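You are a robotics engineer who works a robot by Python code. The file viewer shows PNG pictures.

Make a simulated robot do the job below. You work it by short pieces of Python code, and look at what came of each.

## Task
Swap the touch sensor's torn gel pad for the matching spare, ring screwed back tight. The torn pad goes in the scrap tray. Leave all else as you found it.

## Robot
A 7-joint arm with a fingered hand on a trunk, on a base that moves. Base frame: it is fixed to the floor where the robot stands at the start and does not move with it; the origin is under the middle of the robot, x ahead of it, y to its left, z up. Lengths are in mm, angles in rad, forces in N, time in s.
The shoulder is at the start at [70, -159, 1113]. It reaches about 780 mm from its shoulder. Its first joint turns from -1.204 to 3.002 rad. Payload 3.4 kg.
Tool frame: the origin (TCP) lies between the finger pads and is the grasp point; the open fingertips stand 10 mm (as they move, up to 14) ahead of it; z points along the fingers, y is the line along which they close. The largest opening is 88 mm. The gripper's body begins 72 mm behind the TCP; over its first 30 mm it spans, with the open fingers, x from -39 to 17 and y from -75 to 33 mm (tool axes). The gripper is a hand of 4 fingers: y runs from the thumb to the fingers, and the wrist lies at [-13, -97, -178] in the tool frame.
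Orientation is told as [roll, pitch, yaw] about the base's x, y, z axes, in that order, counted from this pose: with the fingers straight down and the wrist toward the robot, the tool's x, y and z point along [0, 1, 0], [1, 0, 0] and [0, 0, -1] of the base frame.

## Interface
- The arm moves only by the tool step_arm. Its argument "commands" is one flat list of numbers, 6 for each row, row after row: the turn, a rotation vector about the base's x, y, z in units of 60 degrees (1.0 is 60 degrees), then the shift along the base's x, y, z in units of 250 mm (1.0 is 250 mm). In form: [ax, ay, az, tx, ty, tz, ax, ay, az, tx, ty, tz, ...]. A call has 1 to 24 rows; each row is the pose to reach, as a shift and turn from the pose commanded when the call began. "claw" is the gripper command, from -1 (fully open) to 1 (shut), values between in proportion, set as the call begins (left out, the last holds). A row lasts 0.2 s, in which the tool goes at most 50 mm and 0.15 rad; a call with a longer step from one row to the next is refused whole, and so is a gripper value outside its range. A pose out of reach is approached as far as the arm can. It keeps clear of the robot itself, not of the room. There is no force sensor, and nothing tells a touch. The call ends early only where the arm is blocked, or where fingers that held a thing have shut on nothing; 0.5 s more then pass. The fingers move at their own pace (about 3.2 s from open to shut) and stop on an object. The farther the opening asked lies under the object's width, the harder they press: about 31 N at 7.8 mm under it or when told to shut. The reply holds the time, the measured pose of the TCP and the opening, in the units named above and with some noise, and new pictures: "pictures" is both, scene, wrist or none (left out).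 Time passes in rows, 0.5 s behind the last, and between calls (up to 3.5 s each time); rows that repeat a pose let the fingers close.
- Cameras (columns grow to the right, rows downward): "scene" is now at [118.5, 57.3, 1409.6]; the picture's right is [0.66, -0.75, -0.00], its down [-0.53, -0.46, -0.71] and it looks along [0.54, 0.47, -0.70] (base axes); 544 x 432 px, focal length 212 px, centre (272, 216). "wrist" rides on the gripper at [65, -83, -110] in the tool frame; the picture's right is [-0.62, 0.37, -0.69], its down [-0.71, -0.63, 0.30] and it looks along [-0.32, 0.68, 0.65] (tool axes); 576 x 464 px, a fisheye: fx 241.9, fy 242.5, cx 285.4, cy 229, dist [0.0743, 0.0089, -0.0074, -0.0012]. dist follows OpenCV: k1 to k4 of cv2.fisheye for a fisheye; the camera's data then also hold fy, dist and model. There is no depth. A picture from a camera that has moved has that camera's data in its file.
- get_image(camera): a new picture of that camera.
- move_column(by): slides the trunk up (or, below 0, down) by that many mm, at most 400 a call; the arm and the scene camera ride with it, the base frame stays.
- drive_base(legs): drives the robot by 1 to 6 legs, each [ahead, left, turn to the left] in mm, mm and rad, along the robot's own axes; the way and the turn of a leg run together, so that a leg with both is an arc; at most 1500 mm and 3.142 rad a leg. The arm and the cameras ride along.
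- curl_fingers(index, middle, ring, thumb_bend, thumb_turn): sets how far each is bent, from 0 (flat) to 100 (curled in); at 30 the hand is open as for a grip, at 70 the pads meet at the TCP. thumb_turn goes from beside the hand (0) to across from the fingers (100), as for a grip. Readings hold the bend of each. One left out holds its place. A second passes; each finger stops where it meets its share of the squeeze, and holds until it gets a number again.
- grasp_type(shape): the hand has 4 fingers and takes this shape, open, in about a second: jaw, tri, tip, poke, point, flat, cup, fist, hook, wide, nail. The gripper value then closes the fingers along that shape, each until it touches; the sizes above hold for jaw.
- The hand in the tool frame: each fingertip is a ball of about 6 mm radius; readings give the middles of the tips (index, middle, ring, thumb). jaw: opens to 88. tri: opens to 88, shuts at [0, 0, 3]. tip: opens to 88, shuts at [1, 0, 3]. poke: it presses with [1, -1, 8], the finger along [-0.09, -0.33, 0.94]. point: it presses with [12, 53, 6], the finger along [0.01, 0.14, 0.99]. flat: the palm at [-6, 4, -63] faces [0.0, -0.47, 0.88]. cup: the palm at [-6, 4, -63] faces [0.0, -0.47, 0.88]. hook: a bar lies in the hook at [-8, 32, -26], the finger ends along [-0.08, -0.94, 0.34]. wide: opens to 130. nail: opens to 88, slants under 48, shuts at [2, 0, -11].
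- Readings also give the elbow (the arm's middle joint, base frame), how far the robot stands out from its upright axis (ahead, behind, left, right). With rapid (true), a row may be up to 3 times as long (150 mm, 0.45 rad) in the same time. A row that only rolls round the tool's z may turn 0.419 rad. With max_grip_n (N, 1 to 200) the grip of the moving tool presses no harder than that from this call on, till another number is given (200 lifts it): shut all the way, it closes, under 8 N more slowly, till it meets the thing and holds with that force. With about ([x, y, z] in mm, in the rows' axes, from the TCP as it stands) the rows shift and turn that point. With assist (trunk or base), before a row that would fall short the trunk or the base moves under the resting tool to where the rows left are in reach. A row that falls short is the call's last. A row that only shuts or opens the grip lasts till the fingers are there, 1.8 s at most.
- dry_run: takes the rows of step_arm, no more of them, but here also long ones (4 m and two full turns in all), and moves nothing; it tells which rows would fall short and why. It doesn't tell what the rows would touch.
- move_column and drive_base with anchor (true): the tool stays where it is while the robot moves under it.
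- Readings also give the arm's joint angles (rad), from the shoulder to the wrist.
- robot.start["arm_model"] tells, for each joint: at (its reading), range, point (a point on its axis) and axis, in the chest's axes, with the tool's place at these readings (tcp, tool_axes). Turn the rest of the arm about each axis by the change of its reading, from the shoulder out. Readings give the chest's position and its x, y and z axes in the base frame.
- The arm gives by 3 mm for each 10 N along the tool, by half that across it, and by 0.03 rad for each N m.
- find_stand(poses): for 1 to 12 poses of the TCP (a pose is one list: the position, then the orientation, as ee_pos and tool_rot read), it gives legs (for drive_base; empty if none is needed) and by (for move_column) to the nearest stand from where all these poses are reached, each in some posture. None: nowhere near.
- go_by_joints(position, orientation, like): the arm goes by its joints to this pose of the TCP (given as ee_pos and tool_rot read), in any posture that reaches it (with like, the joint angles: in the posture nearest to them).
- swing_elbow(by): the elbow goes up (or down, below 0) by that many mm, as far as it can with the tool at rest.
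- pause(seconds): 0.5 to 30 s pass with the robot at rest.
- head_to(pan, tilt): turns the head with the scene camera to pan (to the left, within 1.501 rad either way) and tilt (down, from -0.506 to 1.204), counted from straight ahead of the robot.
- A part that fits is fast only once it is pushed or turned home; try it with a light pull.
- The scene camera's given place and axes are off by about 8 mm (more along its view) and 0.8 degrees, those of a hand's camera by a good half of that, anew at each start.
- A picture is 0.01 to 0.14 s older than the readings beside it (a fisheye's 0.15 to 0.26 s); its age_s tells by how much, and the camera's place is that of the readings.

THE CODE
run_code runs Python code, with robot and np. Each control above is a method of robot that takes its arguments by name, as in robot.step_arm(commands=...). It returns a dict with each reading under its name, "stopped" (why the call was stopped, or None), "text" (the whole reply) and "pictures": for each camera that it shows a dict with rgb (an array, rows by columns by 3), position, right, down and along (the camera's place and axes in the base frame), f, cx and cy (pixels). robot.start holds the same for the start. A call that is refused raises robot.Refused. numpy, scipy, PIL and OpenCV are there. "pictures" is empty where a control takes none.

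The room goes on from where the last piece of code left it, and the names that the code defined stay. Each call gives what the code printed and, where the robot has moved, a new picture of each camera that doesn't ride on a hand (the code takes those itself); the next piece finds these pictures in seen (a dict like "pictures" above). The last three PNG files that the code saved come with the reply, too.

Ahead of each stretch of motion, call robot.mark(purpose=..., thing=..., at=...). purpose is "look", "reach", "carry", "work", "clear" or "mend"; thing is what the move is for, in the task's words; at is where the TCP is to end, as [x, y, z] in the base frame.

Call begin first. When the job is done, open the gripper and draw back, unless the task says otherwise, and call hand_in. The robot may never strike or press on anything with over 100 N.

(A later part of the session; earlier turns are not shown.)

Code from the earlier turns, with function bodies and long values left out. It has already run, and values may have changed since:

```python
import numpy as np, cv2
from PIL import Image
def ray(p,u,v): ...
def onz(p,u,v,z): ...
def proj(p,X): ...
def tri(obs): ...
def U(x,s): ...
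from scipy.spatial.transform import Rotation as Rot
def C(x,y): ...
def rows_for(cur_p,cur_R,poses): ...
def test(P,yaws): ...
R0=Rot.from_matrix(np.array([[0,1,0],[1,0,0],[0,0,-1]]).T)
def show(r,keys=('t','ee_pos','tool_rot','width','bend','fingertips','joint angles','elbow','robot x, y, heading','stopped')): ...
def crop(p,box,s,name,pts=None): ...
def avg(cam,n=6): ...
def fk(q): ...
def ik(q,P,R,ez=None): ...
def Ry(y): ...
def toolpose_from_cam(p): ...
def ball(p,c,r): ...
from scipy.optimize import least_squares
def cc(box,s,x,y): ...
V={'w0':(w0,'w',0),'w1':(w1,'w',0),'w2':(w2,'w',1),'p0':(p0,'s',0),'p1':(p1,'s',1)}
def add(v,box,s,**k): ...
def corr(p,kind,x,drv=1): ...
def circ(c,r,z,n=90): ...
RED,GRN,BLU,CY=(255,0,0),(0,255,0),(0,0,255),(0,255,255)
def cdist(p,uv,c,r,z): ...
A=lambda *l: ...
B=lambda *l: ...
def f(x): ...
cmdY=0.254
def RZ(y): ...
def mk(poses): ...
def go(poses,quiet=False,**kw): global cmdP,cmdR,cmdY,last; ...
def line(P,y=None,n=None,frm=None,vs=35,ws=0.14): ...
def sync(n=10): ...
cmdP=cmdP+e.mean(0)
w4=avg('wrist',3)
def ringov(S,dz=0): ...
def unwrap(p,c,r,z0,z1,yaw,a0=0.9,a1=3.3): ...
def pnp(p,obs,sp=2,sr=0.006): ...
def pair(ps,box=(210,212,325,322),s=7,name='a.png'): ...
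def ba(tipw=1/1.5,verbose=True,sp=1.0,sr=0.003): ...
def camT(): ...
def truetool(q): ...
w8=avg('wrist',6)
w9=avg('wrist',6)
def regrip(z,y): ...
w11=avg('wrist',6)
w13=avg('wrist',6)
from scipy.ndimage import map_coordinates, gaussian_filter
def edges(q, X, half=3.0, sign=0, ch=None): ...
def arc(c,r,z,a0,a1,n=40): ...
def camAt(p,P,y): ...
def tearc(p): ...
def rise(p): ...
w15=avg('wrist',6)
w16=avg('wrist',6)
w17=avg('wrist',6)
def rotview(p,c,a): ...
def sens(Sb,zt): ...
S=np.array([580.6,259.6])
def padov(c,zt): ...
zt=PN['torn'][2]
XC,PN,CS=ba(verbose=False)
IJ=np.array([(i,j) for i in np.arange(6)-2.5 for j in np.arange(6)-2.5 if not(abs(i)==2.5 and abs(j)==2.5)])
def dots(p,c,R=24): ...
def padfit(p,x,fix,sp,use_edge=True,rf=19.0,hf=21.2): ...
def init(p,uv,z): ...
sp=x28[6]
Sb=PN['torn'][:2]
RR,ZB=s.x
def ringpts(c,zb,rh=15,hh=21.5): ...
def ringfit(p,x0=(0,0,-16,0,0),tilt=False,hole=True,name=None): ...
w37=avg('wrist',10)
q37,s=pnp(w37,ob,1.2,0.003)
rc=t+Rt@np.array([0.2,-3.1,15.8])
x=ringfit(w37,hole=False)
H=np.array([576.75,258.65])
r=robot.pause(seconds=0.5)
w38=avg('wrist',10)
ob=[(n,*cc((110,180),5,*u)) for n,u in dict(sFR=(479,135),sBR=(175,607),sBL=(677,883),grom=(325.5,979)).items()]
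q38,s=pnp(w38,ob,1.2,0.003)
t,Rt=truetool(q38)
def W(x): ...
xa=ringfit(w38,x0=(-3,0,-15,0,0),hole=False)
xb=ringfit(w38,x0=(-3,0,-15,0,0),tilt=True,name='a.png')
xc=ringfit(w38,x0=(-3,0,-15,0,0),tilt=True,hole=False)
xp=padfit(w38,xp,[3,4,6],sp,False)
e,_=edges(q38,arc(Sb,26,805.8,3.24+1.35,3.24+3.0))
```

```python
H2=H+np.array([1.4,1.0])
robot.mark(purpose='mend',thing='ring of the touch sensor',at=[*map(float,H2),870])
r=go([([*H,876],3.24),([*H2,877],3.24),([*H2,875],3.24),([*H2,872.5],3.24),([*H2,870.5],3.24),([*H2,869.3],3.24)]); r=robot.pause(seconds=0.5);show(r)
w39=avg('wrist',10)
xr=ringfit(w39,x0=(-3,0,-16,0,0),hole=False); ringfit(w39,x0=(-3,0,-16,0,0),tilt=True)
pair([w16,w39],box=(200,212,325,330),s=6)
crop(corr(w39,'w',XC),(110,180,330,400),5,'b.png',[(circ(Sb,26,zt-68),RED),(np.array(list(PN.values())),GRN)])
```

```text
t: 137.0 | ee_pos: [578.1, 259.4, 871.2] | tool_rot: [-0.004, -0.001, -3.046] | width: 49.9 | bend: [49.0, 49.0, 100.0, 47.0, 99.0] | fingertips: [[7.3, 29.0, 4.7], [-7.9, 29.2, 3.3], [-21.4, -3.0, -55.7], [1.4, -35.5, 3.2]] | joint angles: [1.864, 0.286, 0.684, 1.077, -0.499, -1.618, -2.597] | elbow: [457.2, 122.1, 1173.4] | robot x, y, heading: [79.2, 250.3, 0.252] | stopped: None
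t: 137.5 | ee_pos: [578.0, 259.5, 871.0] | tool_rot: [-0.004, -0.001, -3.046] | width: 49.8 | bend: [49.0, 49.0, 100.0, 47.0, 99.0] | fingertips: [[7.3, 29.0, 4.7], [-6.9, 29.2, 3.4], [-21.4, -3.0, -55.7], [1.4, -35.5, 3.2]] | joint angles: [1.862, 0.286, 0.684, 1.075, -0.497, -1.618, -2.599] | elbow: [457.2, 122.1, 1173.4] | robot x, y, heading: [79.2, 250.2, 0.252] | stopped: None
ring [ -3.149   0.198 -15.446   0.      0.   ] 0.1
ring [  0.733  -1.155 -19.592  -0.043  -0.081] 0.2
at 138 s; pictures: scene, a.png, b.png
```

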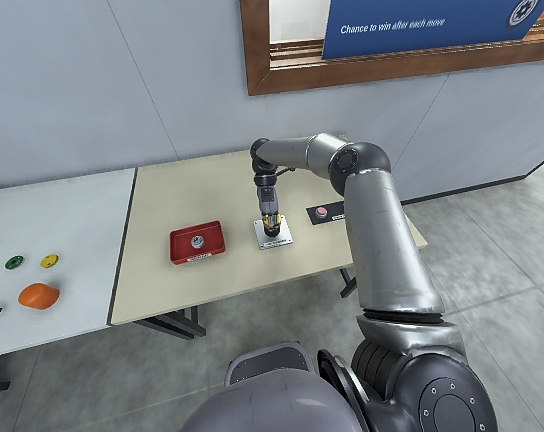

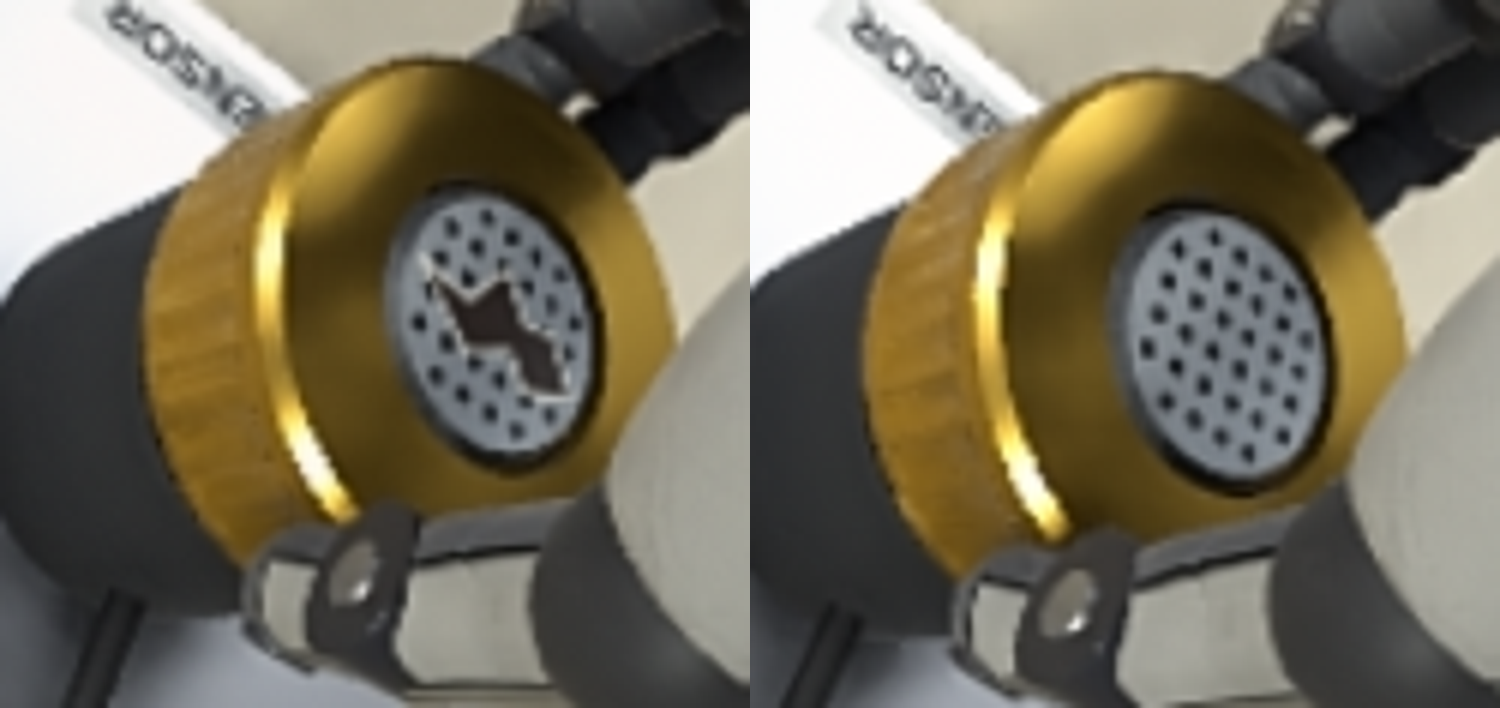

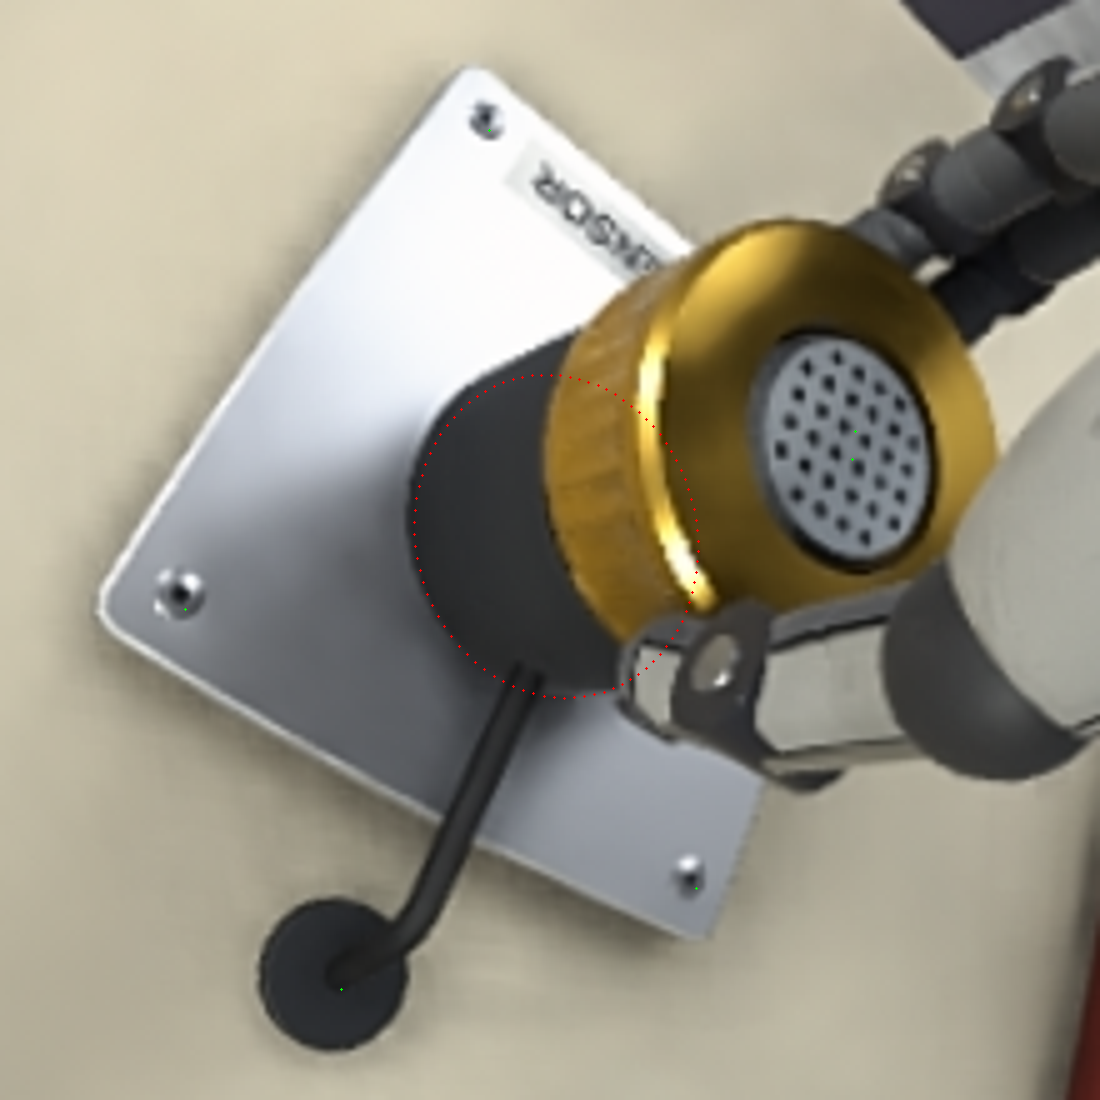

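```python
def depth(p,padyaw,x0=(0,0,-16,0,0)):
    import io,contextlib
    with contextlib.redirect_stdout(io.StringIO()):
        x=ringfit(p,x0=x0,hole=False)
    q=camAt(p,[0,0,0],0);D=dots(p,proj(q,x[:3]+[0,0,23])[0])
    def f(v):
        u=proj(q,x[:3]+[v[2]*0.62,v[2]*0.78,v[0]]+np.c_[IJ*sp,np.zeros(32)]@RZ(v[1]).as_matrix().T)
        return np.minimum(np.linalg.norm(u[:,None]-D[None],axis=2).min(1),1.0)
    best=min((least_squares(f,[h,padyaw,0],loss='cauchy',f_scale=0.2) for h in np.arange(19,27,1.)),key=lambda s:s.cost)
    print('ring',x[:3],'gel top over ring bottom',best.x,(best.fun<0.4).sum());return best.x[0]
for p in (w4,w9,w11,w13,w15,w17): depth(p,-0.06+0.6,(1,-1,-16,0,0))
for p in (w8,w16): depth(p,-0.06+0.3-3.24+np.pi)
depth(w39,0.214,(-3,0,-16,0,0))
robot.mark(purpose='work',thing='ring of the touch sensor',at=[583.6,258.5,868.3])
path=[]
for i in range(1,25):
    s_=i/24;y=3.24-3.54*s_
    c=np.array([581.25,259.75])*(1-s_)+np.array([580.6,259.5])*s_
    path.append(([*(c-RZ(y).apply([-3.1,0.15,0])[:2]),869.0-0.9*s_],y))
r=go(path)
w40=avg('wrist',8); depth(w40,0.61,(-3,0,-16,0,0))
pair([w39,w40],box=(200,212,325,330),s=6)
```

```text
ring [  1.463  -2.299 -15.904] gel top over ring bottom [25.297  0.536 -0.007] 20
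ring [  0.47   -1.095 -15.292] gel top over ring bottom [24.383  0.54  -0.015] 21
ring [  0.523   0.341 -15.317] gel top over ring bottom [23.6    0.548  0.104] 20
ring [  0.132  -0.151 -14.724] gel top over ring bottom [22.656  0.539  0.002] 19
ring [  1.364  -0.293 -14.83 ] gel top over ring bottom [21.901  0.543 -0.137] 20
ring [  2.33   -0.341 -14.9  ] gel top over ring bottom [21.001  0.537  0.098] 19
ring [ -0.012  -1.864 -15.739] gel top over ring bottom [24.242  0.138  0.178] 19
ring [  0.649  -1.016 -15.388] gel top over ring bottom [21.098  0.186  0.208] 20
ring [ -3.149   0.198 -15.446] gel top over ring bottom [21.417  0.217  0.04 ] 26
t: 142.9 | ee_pos: [584.0, 258.7, 869.2] | tool_rot: [0.002, -0.004, -0.309] | width: 50.4 | bend: [50.0, 50.0, 100.0, 46.0, 99.0] | fingertips: [[6.7, 27.6, 2.5], [-6.9, 29.2, 3.4], [-21.4, -3.0, -55.7], [0.0, -35.3, 2.1]] | joint angles: [2.443, -0.161, 0.18, 2.039, 1.372, 0.454, -0.658] | elbow: [365.5, 209.9, 1309.7] | robot x, y, heading: [79.2, 250.3, 0.252] | stopped: None
ring [ -3.297   0.199 -15.361] gel top over ring bottom [21.     0.598 -0.028] 31
at 143 s; pictures: scene, a.png
```

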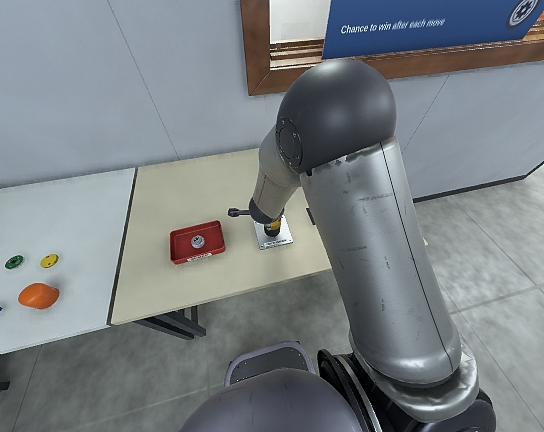

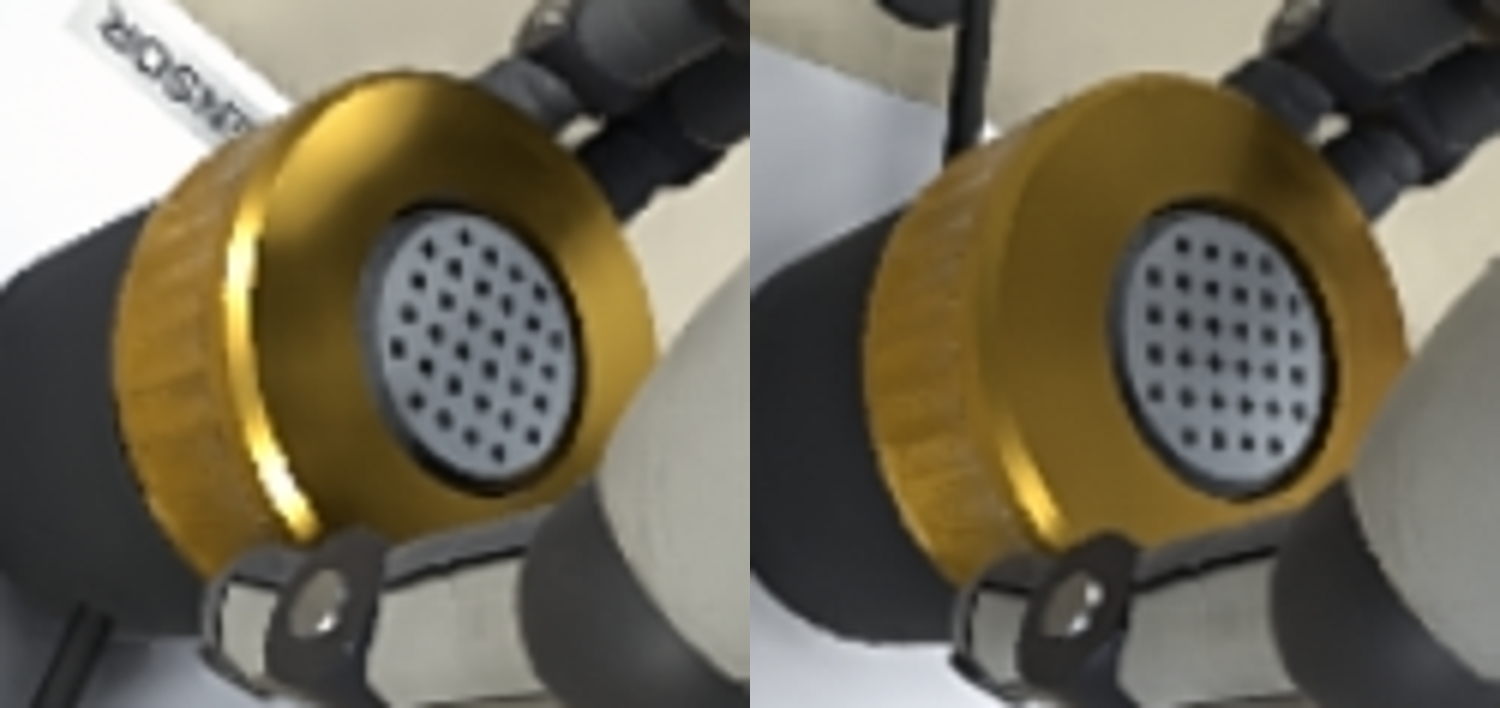

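```python
def regrip2(z,y=3.24,g=None):
    r=go([(cmdP.copy(),cmdY)],claw=-0.76,quiet=True)
    if r['width']<70: r=go([(cmdP.copy(),cmdY)],claw=-0.76,quiet=True)
    assert r['width']>70
    r=go(line([*S2,z],y,n=int(np.ceil(abs(y-cmdY)/0.2))),quiet=True)
    assert not r['stopped']
    kw={} if g is None else dict(max_grip_n=g)
    r=go([(cmdP.copy(),cmdY)],claw=1,**kw)
    return r
S2=np.array([581.0,259.6])
robot.mark(purpose='work',thing='ring of the touch sensor',at=[*map(float,S),868])
r=regrip2(869.0)
w41=avg('wrist',8); depth(w41,0.214)
pair([w39,w41],box=(200,212,325,330),s=6)
```

```text
t: 151.1 | ee_pos: [580.8, 261.2, 867.0] | tool_rot: [-0.002, -0.004, -3.045] | width: 48.6 | bend: [47.0, 47.0, 99.0, 49.0, 99.0] | fingertips: [[8.7, 30.8, 2.7], [-7.4, 32.2, 3.0], [-21.7, -6.4, -52.1], [0.7, -32.1, 3.0]] | joint angles: [1.829, 0.3, 0.74, 1.051, -0.546, -1.642, -2.583] | elbow: [463.3, 117.5, 1162.5] | robot x, y, heading: [79.2, 250.2, 0.252] | stopped: None
ring [ -0.037   0.446 -14.221] gel top over ring bottom [22.225  0.216 -0.059] 25
at 151 s; pictures: scene, a.png
```

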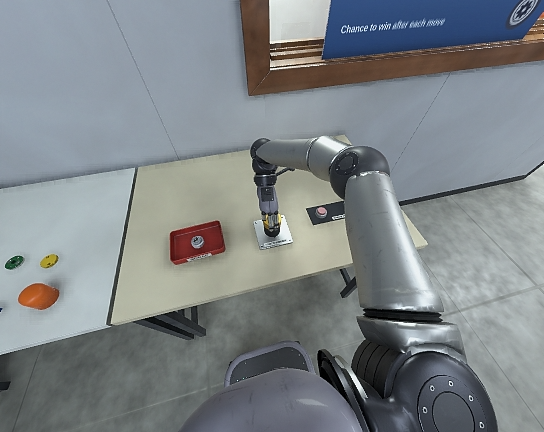

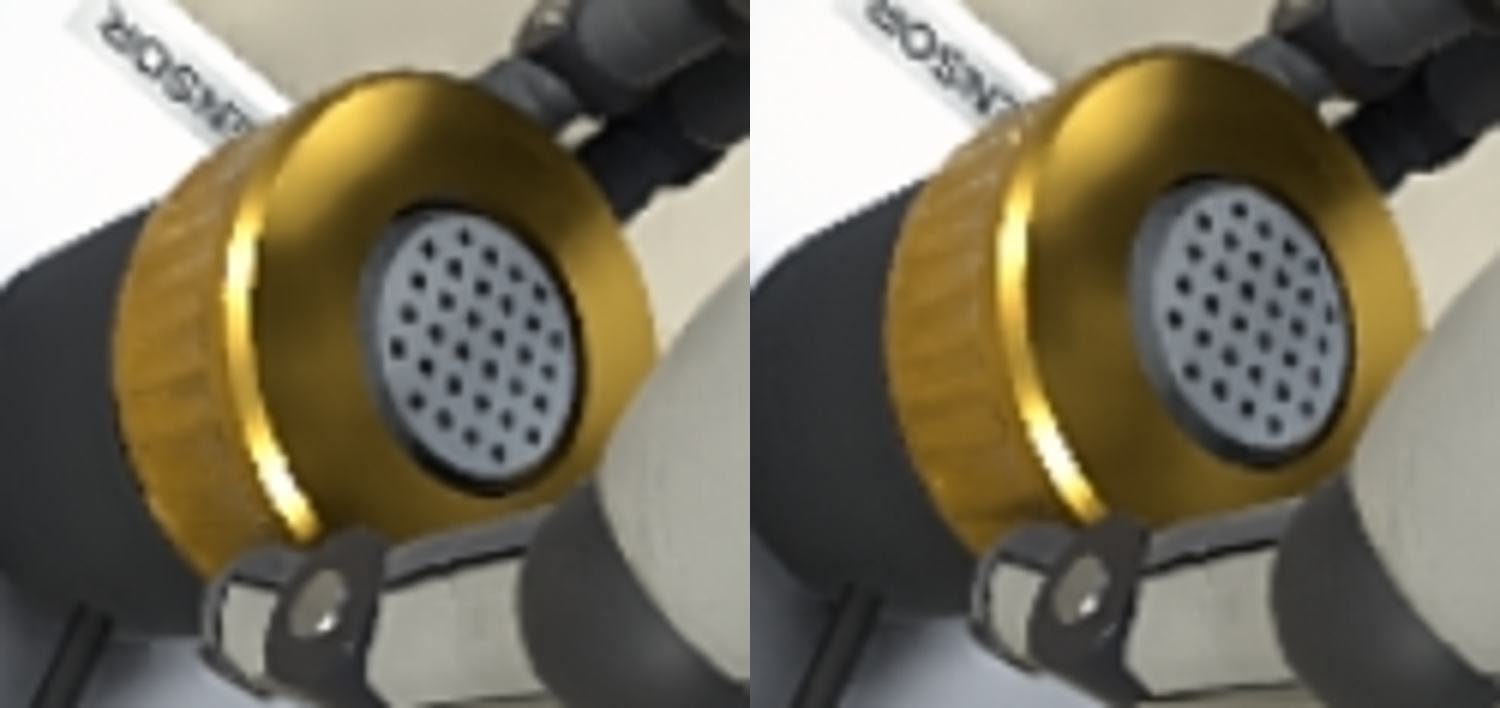

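```python
z=869.0
for k in range(3):
    r=go(line([*S,z-1.4],-0.3,n=24))
    wa=avg('wrist',6); depth(wa,0.6)
    assert not r['stopped'] and abs(r['tool_rot'][2]+0.3)<0.03
    z-=0.8
    r=regrip2(z)
    wb=avg('wrist',6); depth(wb,0.214)
pair([wa,wb],box=(200,212,325,330),s=6)
```

```text
t: 156.5 | ee_pos: [579.6, 259.6, 867.4] | tool_rot: [0.006, 0.0, -0.302] | width: 48.1 | bend: [47.0, 47.0, 100.0, 49.0, 100.0] | fingertips: [[6.7, 31.3, 3.8], [-7.1, 30.8, 3.0], [-21.4, -3.7, -55.9], [-0.3, -32.7, 3.4]] | joint angles: [2.447, -0.18, 0.175, 2.047, 1.36, 0.436, -0.632] | elbow: [358.2, 212.7, 1307.6] | robot x, y, heading: [79.2, 250.3, 0.252] | stopped: None
ring [ -0.551  -0.088 -14.514] gel top over ring bottom [21.835  0.597  0.03 ] 31
t: 164.3 | ee_pos: [581.8, 259.1, 866.5] | tool_rot: [-0.004, -0.003, -3.042] | width: 50.4 | bend: [46.0, 46.0, 100.0, 49.0, 99.0] | fingertips: [[6.8, 31.8, 4.1], [-7.7, 33.2, 2.7], [-21.3, -5.4, -52.2], [1.1, -31.4, 3.4]] | joint angles: [1.827, 0.307, 0.749, 1.052, -0.559, -1.642, -2.581] | elbow: [461.1, 117.5, 1165.5] | robot x, y, heading: [79.2, 250.2, 0.252] | stopped: None
ring [  0.575  -1.013 -14.259] gel top over ring bottom [23.002  0.215 -0.063] 30
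t: 169.8 | ee_pos: [580.8, 260.9, 866.6] | tool_rot: [0.004, -0.005, -0.308] | width: 49.1 | bend: [46.0, 46.0, 100.0, 48.0, 99.0] | fingertips: [[6.8, 31.8, 4.1], [-6.9, 32.2, 2.5], [-20.5, -3.5, -54.9], [0.7, -31.5, 2.7]] | joint angles: [2.449, -0.199, 0.166, 2.047, 1.365, 0.424, -0.621] | elbow: [359.6, 220.9, 1306.7] | robot x, y, heading: [79.2, 250.2, 0.254] | stopped: None
ring [ -0.012  -0.452 -14.436] gel top over ring bottom [22.68   0.61   0.011] 32
t: 178.2 | ee_pos: [581.0, 258.7, 866.3] | tool_rot: [-0.005, -0.003, -3.041] | width: 47.9 | bend: [47.0, 47.0, 100.0, 50.0, 99.0] | fingertips: [[7.9, 30.7, 3.0], [-7.6, 32.8, 2.9], [-20.6, -5.5, -52.6], [0.7, -31.9, 2.8]] | joint angles: [1.826, 0.305, 0.749, 1.052, -0.555, -1.642, -2.583] | elbow: [463.6, 120.0, 1160.3] | robot x, y, heading: [79.2, 250.2, 0.252] | stopped: None
ring [ -0.071  -0.198 -14.574] gel top over ring bottom [23.959  0.213 -0.062] 27
t: 183.6 | ee_pos: [580.2, 259.9, 866.2] | tool_rot: [0.005, -0.001, -0.303] | width: 47.1 | bend: [47.0, 47.0, 100.0, 51.0, 99.0] | fingertips: [[7.9, 30.7, 3.0], [-6.9, 30.6, 2.0], [-21.2, -2.7, -55.2], [0.7, -31.9, 2.8]] | joint angles: [2.447, -0.192, 0.171, 2.046, 1.356, 0.429, -0.62] | elbow: [362.3, 221.1, 1307.3] | robot x, y, heading: [79.2, 250.2, 0.252] | stopped: None
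ring [ -0.249  -0.27  -14.889] gel top over ring bottom [23.6    0.593 -0.016] 32
t: 192.0 | ee_pos: [581.7, 259.4, 866.1] | tool_rot: [-0.006, -0.005, -3.044] | width: 47.5 | bend: [47.0, 47.0, 99.0, 50.0, 100.0] | fingertips: [[7.6, 31.2, 3.2], [-7.9, 32.1, 3.5], [-20.8, -5.7, -51.7], [0.2, -31.9, 3.4]] | joint angles: [1.822, 0.307, 0.75, 1.051, -0.559, -1.642, -2.581] | elbow: [458.3, 119.3, 1160.2] | robot x, y, heading: [79.2, 250.2, 0.252] | stopped: None
ring [ -0.178  -0.521 -14.204] gel top over ring bottom [24.805  0.216 -0.145] 29
at 192 s; pictures: scene, a.png
```

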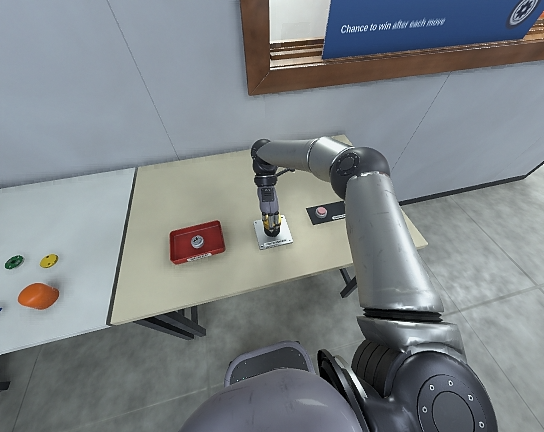

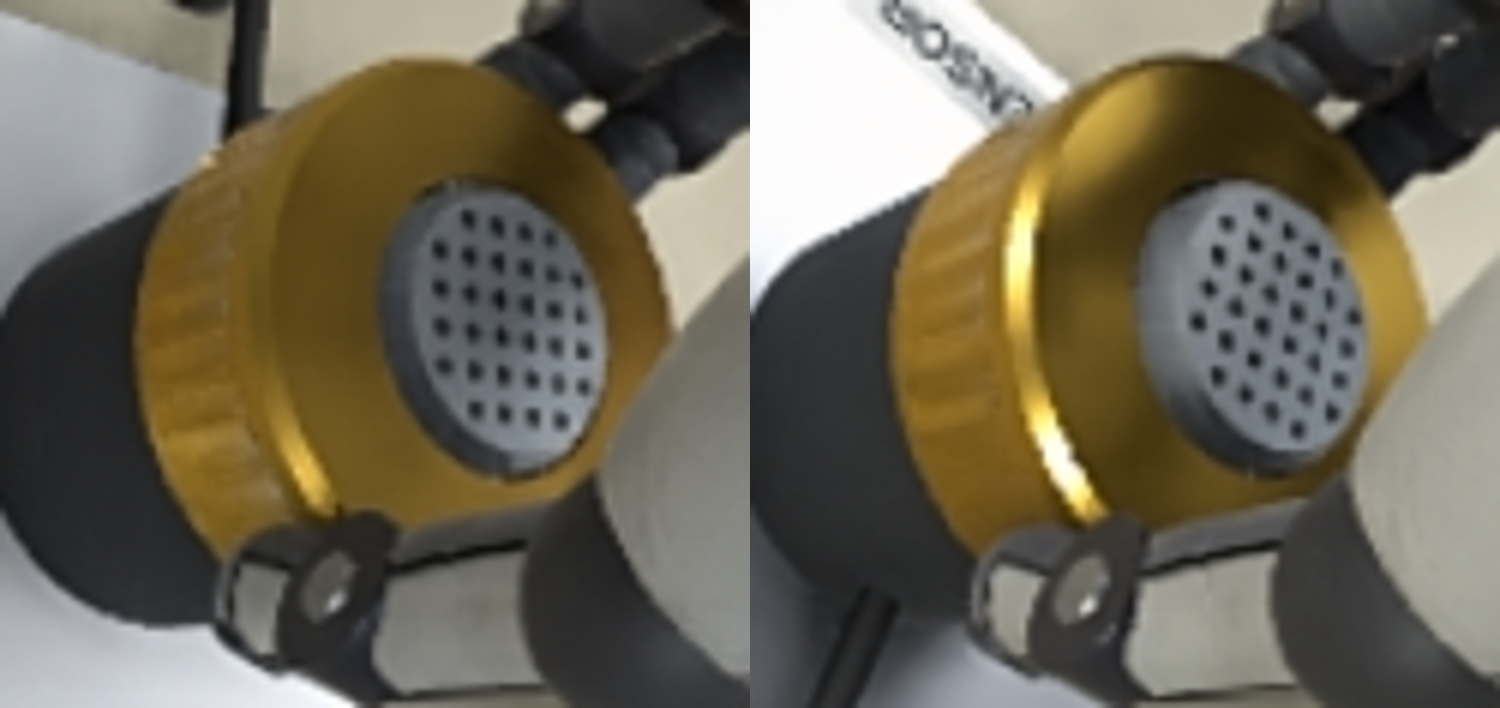

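```python
r=go(line([*S,z-1.2],0.24,n=21))
assert not r['stopped'] and abs(r['tool_rot'][2]-0.24)<0.03
r=regrip2(866.3,g=200)
wc=avg('wrist',8); depth(wc,0.214)
r=go(line([*((S+S2)/2),865.8],2.1,n=8)); r=robot.pause(seconds=0.5); show(r)
wd=avg('wrist',8); depth(wd,0.214+1.14-np.pi/2)
pair([wc,wd],box=(200,212,325,330),s=6)
```

```text
t: 196.8 | ee_pos: [581.4, 259.1, 865.8] | tool_rot: [0.002, -0.004, 0.239] | width: 46.9 | bend: [48.0, 47.0, 100.0, 51.0, 99.0] | fingertips: [[7.1, 29.7, 2.5], [-6.7, 30.6, 4.2], [-20.6, -3.0, -55.0], [-0.5, -34.1, 1.8]] | joint angles: [2.429, 0.11, 0.164, 2.115, 0.534, 0.384, -0.564] | elbow: [387.2, 140.3, 1307.8] | robot x, y, heading: [79.2, 250.3, 0.254] | stopped: None
t: 203.9 | ee_pos: [582.9, 259.3, 864.6] | tool_rot: [-0.005, -0.004, -3.043] | width: 48.8 | bend: [43.0, 46.0, 99.0, 55.0, 99.0] | fingertips: [[6.9, 33.5, 5.2], [-8.0, 33.1, 2.6], [-21.9, -5.5, -51.4], [1.3, -29.6, 2.6]] | joint angles: [1.817, 0.312, 0.768, 1.047, -0.572, -1.649, -2.574] | elbow: [461.6, 115.4, 1159.2] | robot x, y, heading: [79.2, 250.3, 0.254] | stopped: None
ring [  1.494  -0.722 -15.272] gel top over ring bottom [25.465  0.215 -0.122] 28
t: 206.1 | ee_pos: [582.9, 257.4, 865.2] | tool_rot: [0.001, 0.001, 2.1] | width: 47.5 | bend: [43.0, 45.0, 100.0, 55.0, 100.0] | fingertips: [[7.7, 34.2, 5.4], [-8.0, 33.1, 2.6], [-20.7, -4.3, -55.8], [0.4, -28.6, 1.7]] | joint angles: [1.997, 0.63, 0.648, 1.452, -0.307, -0.991, -1.766] | elbow: [440.9, 23.8, 1189.4] | robot x, y, heading: [79.2, 250.2, 0.252] | stopped: None
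t: 206.6 | ee_pos: [582.9, 257.4, 865.2] | tool_rot: [0.001, 0.0, 2.098] | width: 47.5 | bend: [43.0, 45.0, 100.0, 55.0, 100.0] | fingertips: [[7.7, 34.2, 5.4], [-8.0, 33.1, 2.6], [-20.7, -4.3, -55.8], [0.4, -28.6, 1.7]] | joint angles: [1.998, 0.63, 0.648, 1.452, -0.307, -0.99, -1.765] | elbow: [440.9, 23.8, 1189.4] | robot x, y, heading: [79.2, 250.2, 0.252] | stopped: None
ring [  1.951   0.115 -14.725] gel top over ring bottom [25.432 -0.214  0.362] 29
at 207 s; pictures: scene, a.png
```

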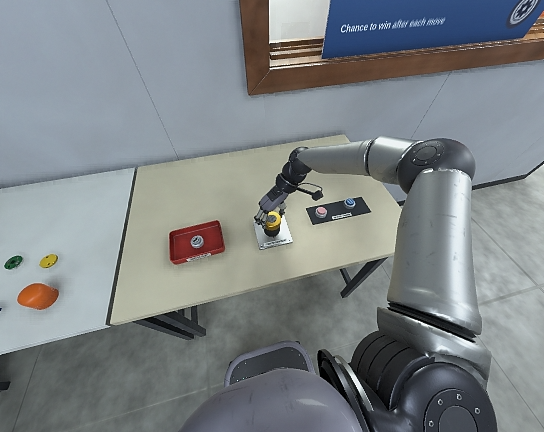

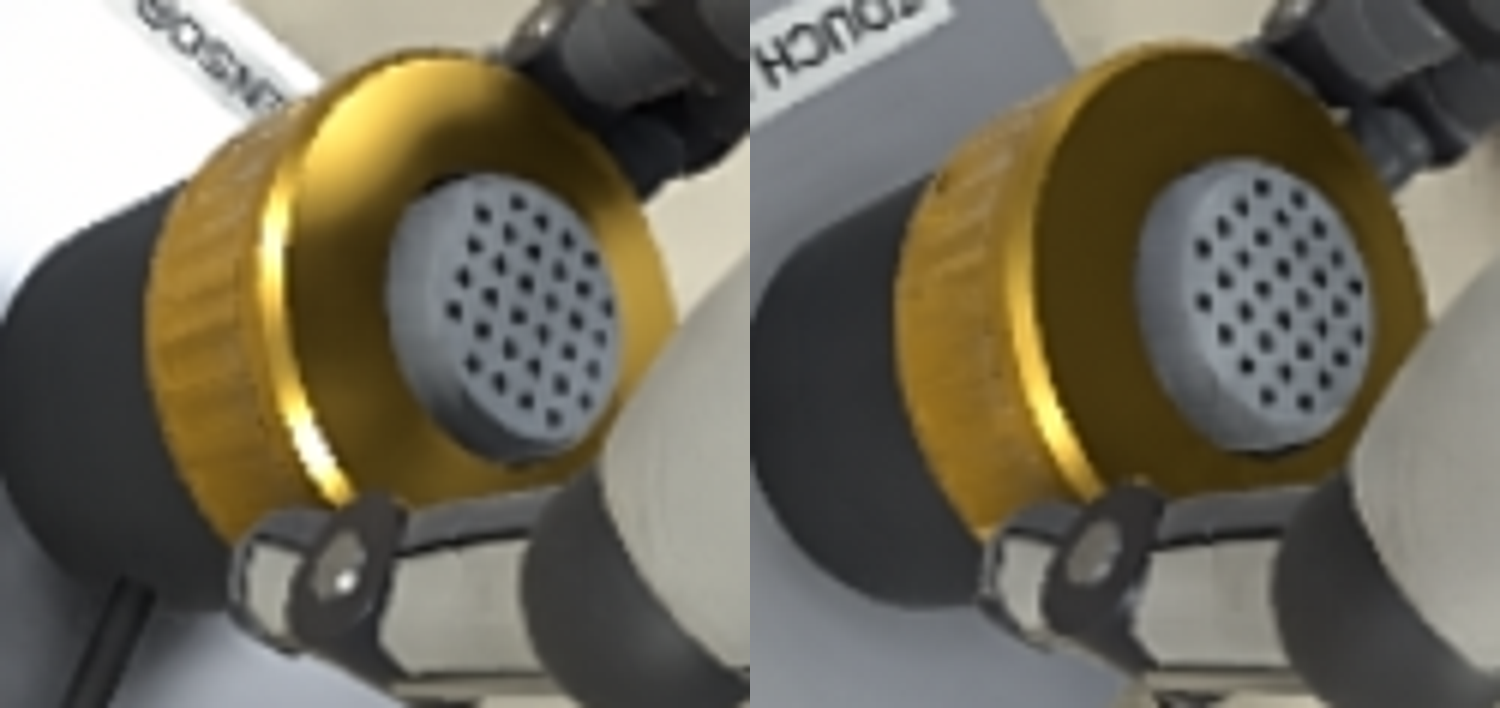

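```python
import io,contextlib
def knurl(p):
    with contextlib.redirect_stdout(io.StringIO()): x=ringfit(p,x0=(1.5,0,-15,0,0),hole=False)
    u=unwrap(camAt(p,[0,0,0],0),x[:2],RR,x[2]+2,x[2]+15,0,1.45,2.8).astype(float).mean(2)
    g=u-gaussian_filter(u,(0,45)); return g
def kshow(ps,name='k.png'):
    G_=[knurl(p) for p in ps];th=np.linspace(1.45,2.8,900);w=np.hanning(900)
    for g in G_:
        m=g.mean(0);A_=[abs((m*w*np.exp(-1j*n*(th-2.125))).sum()) for n in range(25,60)]
        c=(m*w*np.exp(-1j*40*(th-2.125))).sum();print('N',25+int(np.argmax(A_)),'phase rad',round(-np.angle(c)/40,4),'amp',round(abs(c)/225,2))
    Image.fromarray(np.vstack([np.clip(128+g[::2]*9,0,255) for g in G_]).astype(np.uint8)).save(name)
KS=[wc,wd]
for y in (1.707,1.47):
    r=go(line([*((S+S2)/2),865.6],y,ws=0.1),quiet=True); r=robot.pause(seconds=0.5); show(r)
    KS.append(avg('wrist',8))
    if abs(r['tool_rot'][2]-y)>0.02: break
kshow(KS)
depth(KS[-1],(0.214+3.24-cmdY+0.78)%(np.pi/2)-0.78)
pair(KS[-2:],box=(200,212,325,330),s=6)
```

```text
t: 208.3 | ee_pos: [579.4, 259.3, 865.2] | tool_rot: [0.003, -0.001, 1.712] | width: 47.5 | bend: [43.0, 45.0, 100.0, 60.0, 100.0] | fingertips: [[7.1, 33.7, 5.2], [-7.2, 33.7, 2.6], [-21.7, -3.2, -55.7], [-1.5, -30.7, 1.7]] | joint angles: [2.101, 0.712, 0.56, 1.651, -0.316, -0.674, -1.456] | elbow: [424.0, -1.1, 1205.7] | robot x, y, heading: [79.2, 250.3, 0.252] | stopped: None
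t: 209.9 | ee_pos: [579.2, 259.4, 865.0] | tool_rot: [0.003, -0.006, 1.479] | width: 46.6 | bend: [43.0, 45.0, 100.0, 60.0, 100.0] | fingertips: [[7.1, 33.7, 5.2], [-7.2, 33.7, 2.6], [-21.7, -3.2, -55.7], [-1.5, -30.7, 1.7]] | joint angles: [2.187, 0.71, 0.466, 1.765, -0.295, -0.466, -1.279] | elbow: [417.9, -4.3, 1221.4] | robot x, y, heading: [79.2, 250.2, 0.252] | stopped: None
N 38 phase rad -0.0407 amp 5.4
N 40 phase rad -0.0325 amp 3.05
N 53 phase rad 0.0272 amp 0.73
N 25 phase rad 0.0735 amp 0.32
ring [  1.416  -0.336 -14.461] gel top over ring bottom [20.406  0.406 -0.557] 17
at 210 s; pictures: scene, k.png, a.png
```

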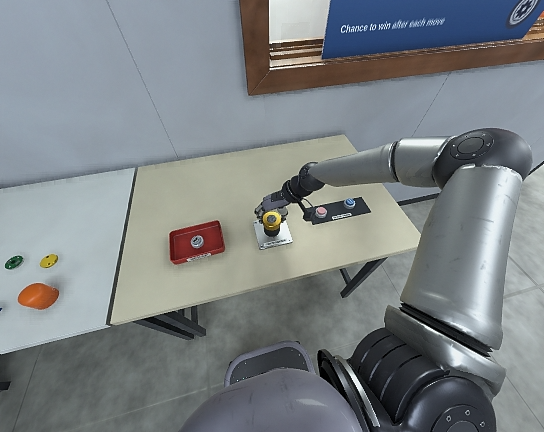

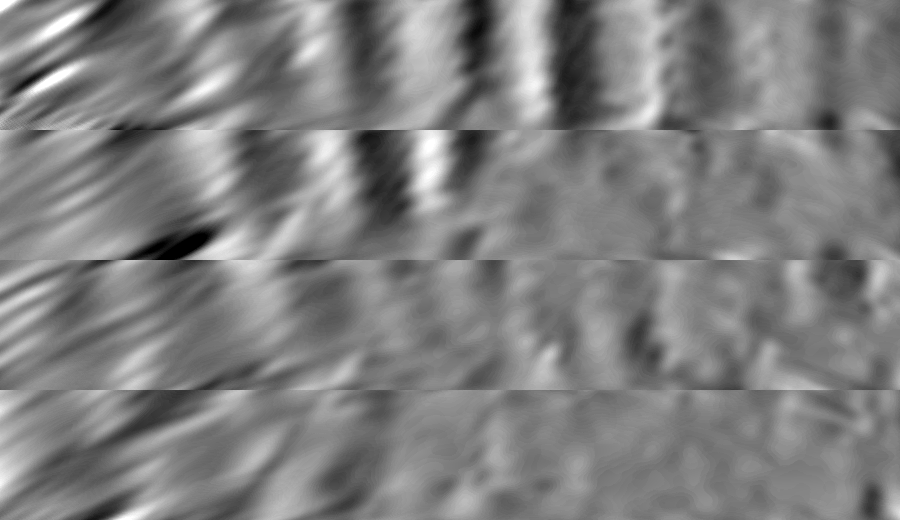

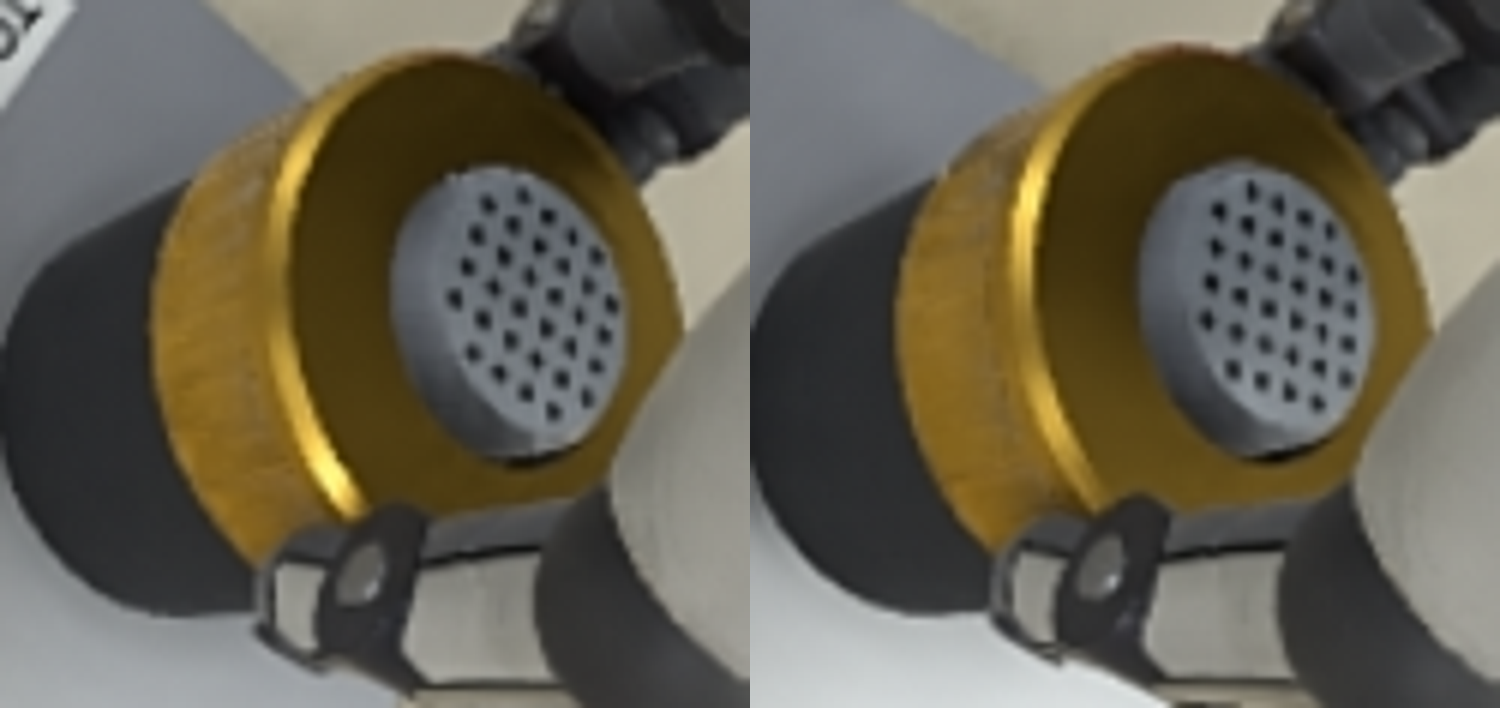

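```python
for y in (1.235,):
    r=go(line([*((S+S2)/2),865.6],y,ws=0.08)); r=robot.pause(seconds=0.5); show(r)
    KS.append(avg('wrist',12))
kshow(KS)
for p,y in zip(KS,(3.24,2.1,1.707,1.47,1.235)):
    a=(0.214+3.24-y+0.78)%(np.pi/2)-0.78
    with contextlib.redirect_stdout(io.StringIO()): x=ringfit(p,x0=(1.5,0,-15,0,0),hole=False)
    print(y,round(a,3),x[:3]);padfit(p,np.r_[x[:3]+[0,0,25.3],0,0,a],[3,4,6],sp,False)
pair(KS[-2:],box=(200,212,325,330),s=6)
```

```text
t: 211.0 | ee_pos: [579.1, 259.4, 865.0] | tool_rot: [0.002, -0.002, 1.263] | width: 46.5 | bend: [43.0, 45.0, 100.0, 60.0, 100.0] | fingertips: [[6.9, 33.1, 5.1], [-5.0, 32.6, 3.3], [-21.7, -3.2, -55.7], [-5.5, -28.2, 2.3]] | joint angles: [2.269, 0.658, 0.361, 1.864, -0.248, -0.267, -1.114] | elbow: [410.1, 3.1, 1238.6] | robot x, y, heading: [79.2, 250.2, 0.252] | stopped: None
t: 211.5 | ee_pos: [581.0, 256.7, 865.0] | tool_rot: [0.0, -0.002, 1.265] | width: 46.5 | bend: [43.0, 45.0, 100.0, 60.0, 100.0] | fingertips: [[7.3, 34.1, 5.1], [-6.5, 32.9, 3.1], [-21.7, -3.2, -55.7], [-5.6, -29.7, 2.0]] | joint angles: [2.267, 0.658, 0.363, 1.862, -0.25, -0.269, -1.115] | elbow: [410.1, 3.1, 1238.6] | robot x, y, heading: [79.2, 250.2, 0.252] | stopped: None
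N 38 phase rad -0.0407 amp 5.4
N 40 phase rad -0.0325 amp 3.05
N 53 phase rad 0.0272 amp 0.73
N 25 phase rad 0.0735 amp 0.32
N 36 phase rad -0.0088 amp 2.14
3.24 0.214 [  1.494  -0.726 -15.273]
32 rms 0.08 [ 3.078 -2.048  8.266  0.     0.     0.216  3.777] sd [0.104 0.076 0.122 0.001] bottom [  3.078  -2.048 -12.934] r 18.25
2.1 -0.217 [  1.953   0.112 -14.731]
32 rms 0.09 [ 3.743 -0.719  8.914  0.     0.    -0.213  3.777] sd [0.111 0.079 0.128 0.001] bottom [  3.743  -0.719 -12.286] r 18.93
1.707 0.176 [  1.56   -0.996 -14.657]
32 rms 0.07 [ 3.029 -1.313  9.36   0.     0.     0.173  3.777] sd [0.091 0.067 0.106 0.001] bottom [  3.029  -1.313 -11.84 ] r 17.69
1.47 0.413 [  1.402  -0.342 -14.448]
32 rms 0.09 [ 2.965 -0.512  9.583  0.     0.     0.407  3.777] sd [0.11  0.08  0.128 0.001] bottom [  2.965  -0.512 -11.617] r 18.19
1.235 0.648 [  1.518   0.457 -14.445]
32 rms 0.09 [3.109 0.203 9.339 0.    0.    0.617 3.777] sd [0.114 0.081 0.132 0.001] bottom [  3.109   0.203 -11.861] r 18.43
at 212 s; pictures: scene, k.png, a.png
```

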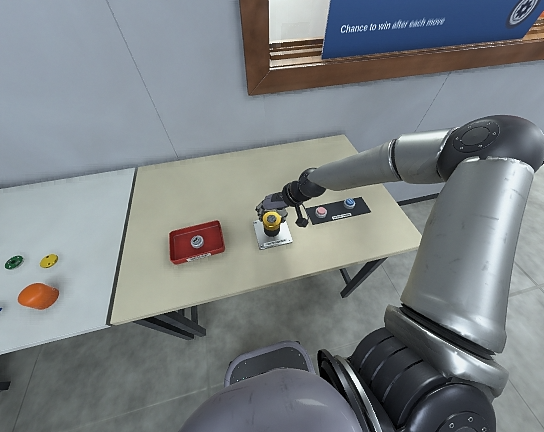

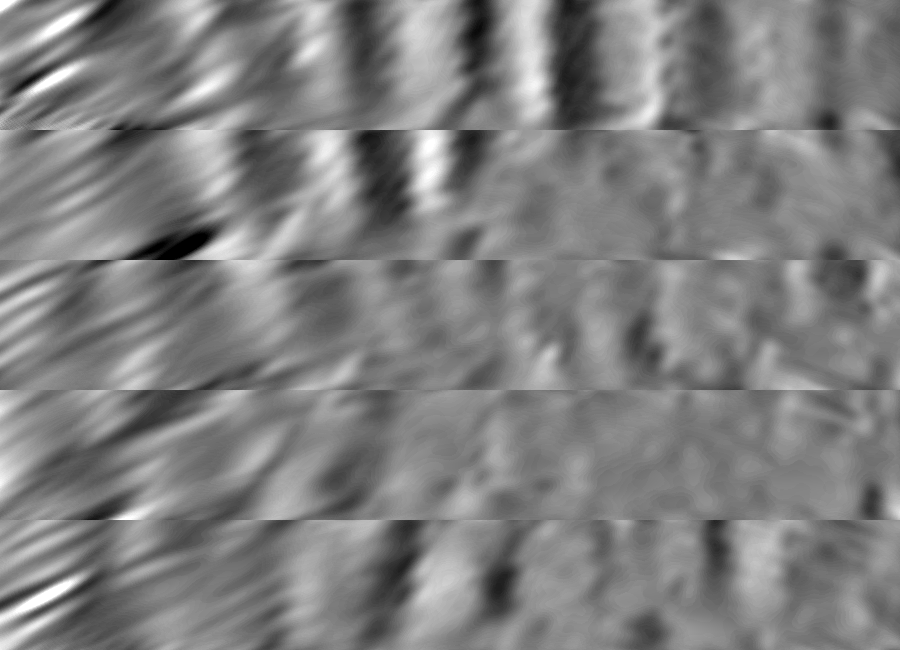

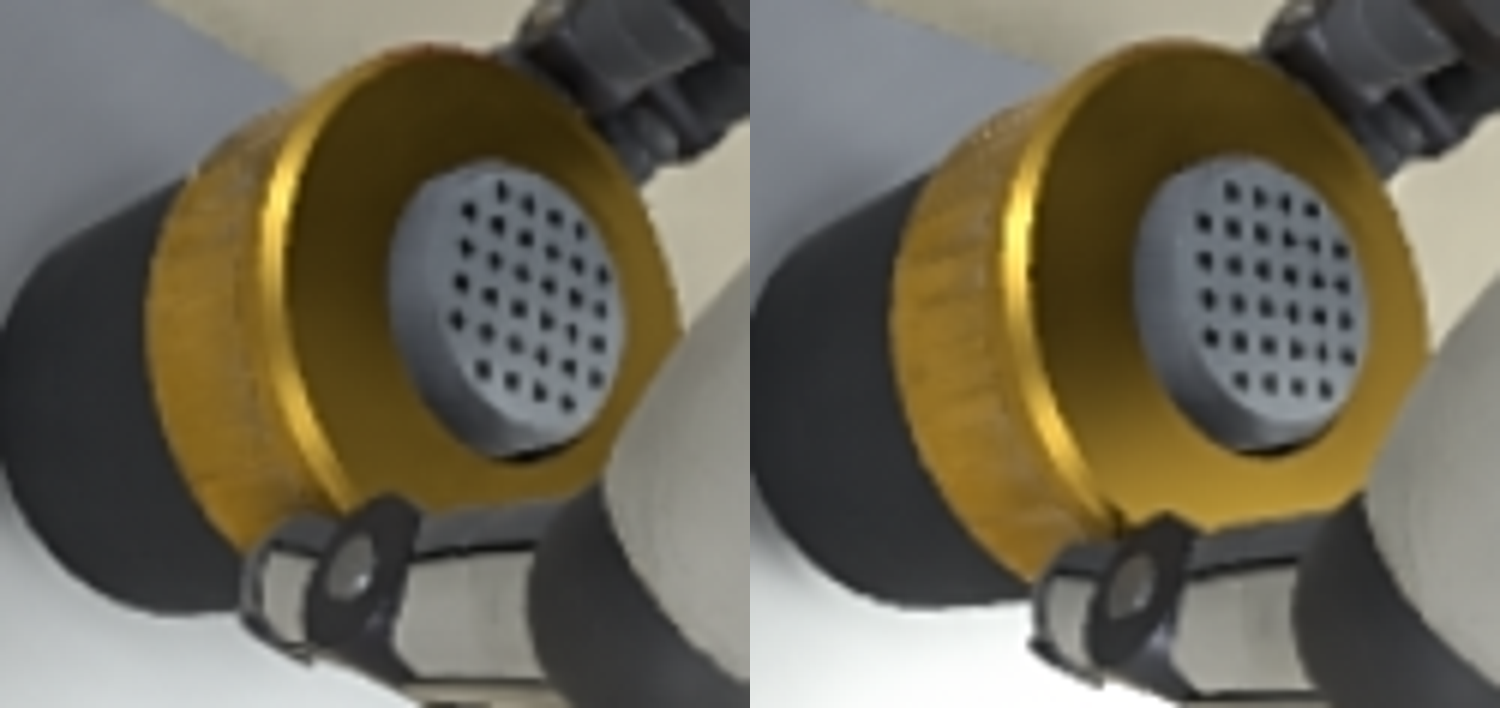

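```python
robot.mark(purpose='clear',thing='ring of the touch sensor',at=[540,160,960])
r=go([(cmdP.copy(),cmdY)],claw=-1)
assert r['width']>72
we=avg('wrist',10)
x=ringfit(we,x0=(1,0,-15,0,0),hole=False)
q=camAt(we,[0,0,0],0);D=dots(we,proj(q,x[:3]+[0,0,25])[0])
xp=padfit(we,np.r_[x[:3]+[0,0,25.3],0,0,0.645],[6],sp,False)
r=go([([*S,878],1.235),([*S,897],1.235),([575,248,920],1.235),([564,222,940],1.235),([551,188,954],1.235),([540,160,960],1.235)])
wf=avg('wrist',8);pf=avg('scene',8)
pair([KS[-1],we],box=(200,212,325,350),s=6)
Image.fromarray(wf['rgb']).resize((1152,928),Image.LANCZOS).save('w.png')
crop(pf,(155,170,385,280),6,'c.png')
```

```text
t: 212.9 | ee_pos: [581.0, 260.2, 864.6] | tool_rot: [0.003, -0.002, 1.231] | width: 87.7 | bend: [30.0, 30.0, 95.0, 30.0, 97.0] | fingertips: [[7.6, 49.2, 1.8], [-7.5, 49.4, 4.4], [-21.0, -5.5, -47.1], [-0.7, -50.8, 0.8]] | joint angles: [2.274, 0.644, 0.351, 1.871, -0.236, -0.239, -1.089] | elbow: [411.0, 7.7, 1241.1] | robot x, y, heading: [79.2, 250.3, 0.252] | stopped: None
ring [ -0.336   0.865 -14.666   0.      0.   ] 0.1
32 rms 0.09 [ 0.902  0.842  9.694 -0.004  0.001  0.654  3.777] sd [0.126 0.091 0.15  0.003 0.003 0.002] bottom [  0.872   0.761 -11.506] r 18.55
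t: 214.6 | ee_pos: [537.5, 158.5, 960.4] | tool_rot: [0.001, -0.007, 1.23] | width: 88.0 | bend: [30.0, 30.0, 95.0, 30.0, 97.0] | fingertips: [[7.6, 49.2, 1.8], [-7.5, 49.4, 4.4], [-21.0, -5.5, -47.1], [-0.7, -50.8, 0.8]] | joint angles: [2.922, 0.843, -0.065, 2.091, -0.321, -0.524, -1.103] | elbow: [304.5, -72.0, 1287.2] | robot x, y, heading: [79.2, 250.2, 0.254] | stopped: None
at 215 s; pictures: scene, a.png, w.png, c.png
```

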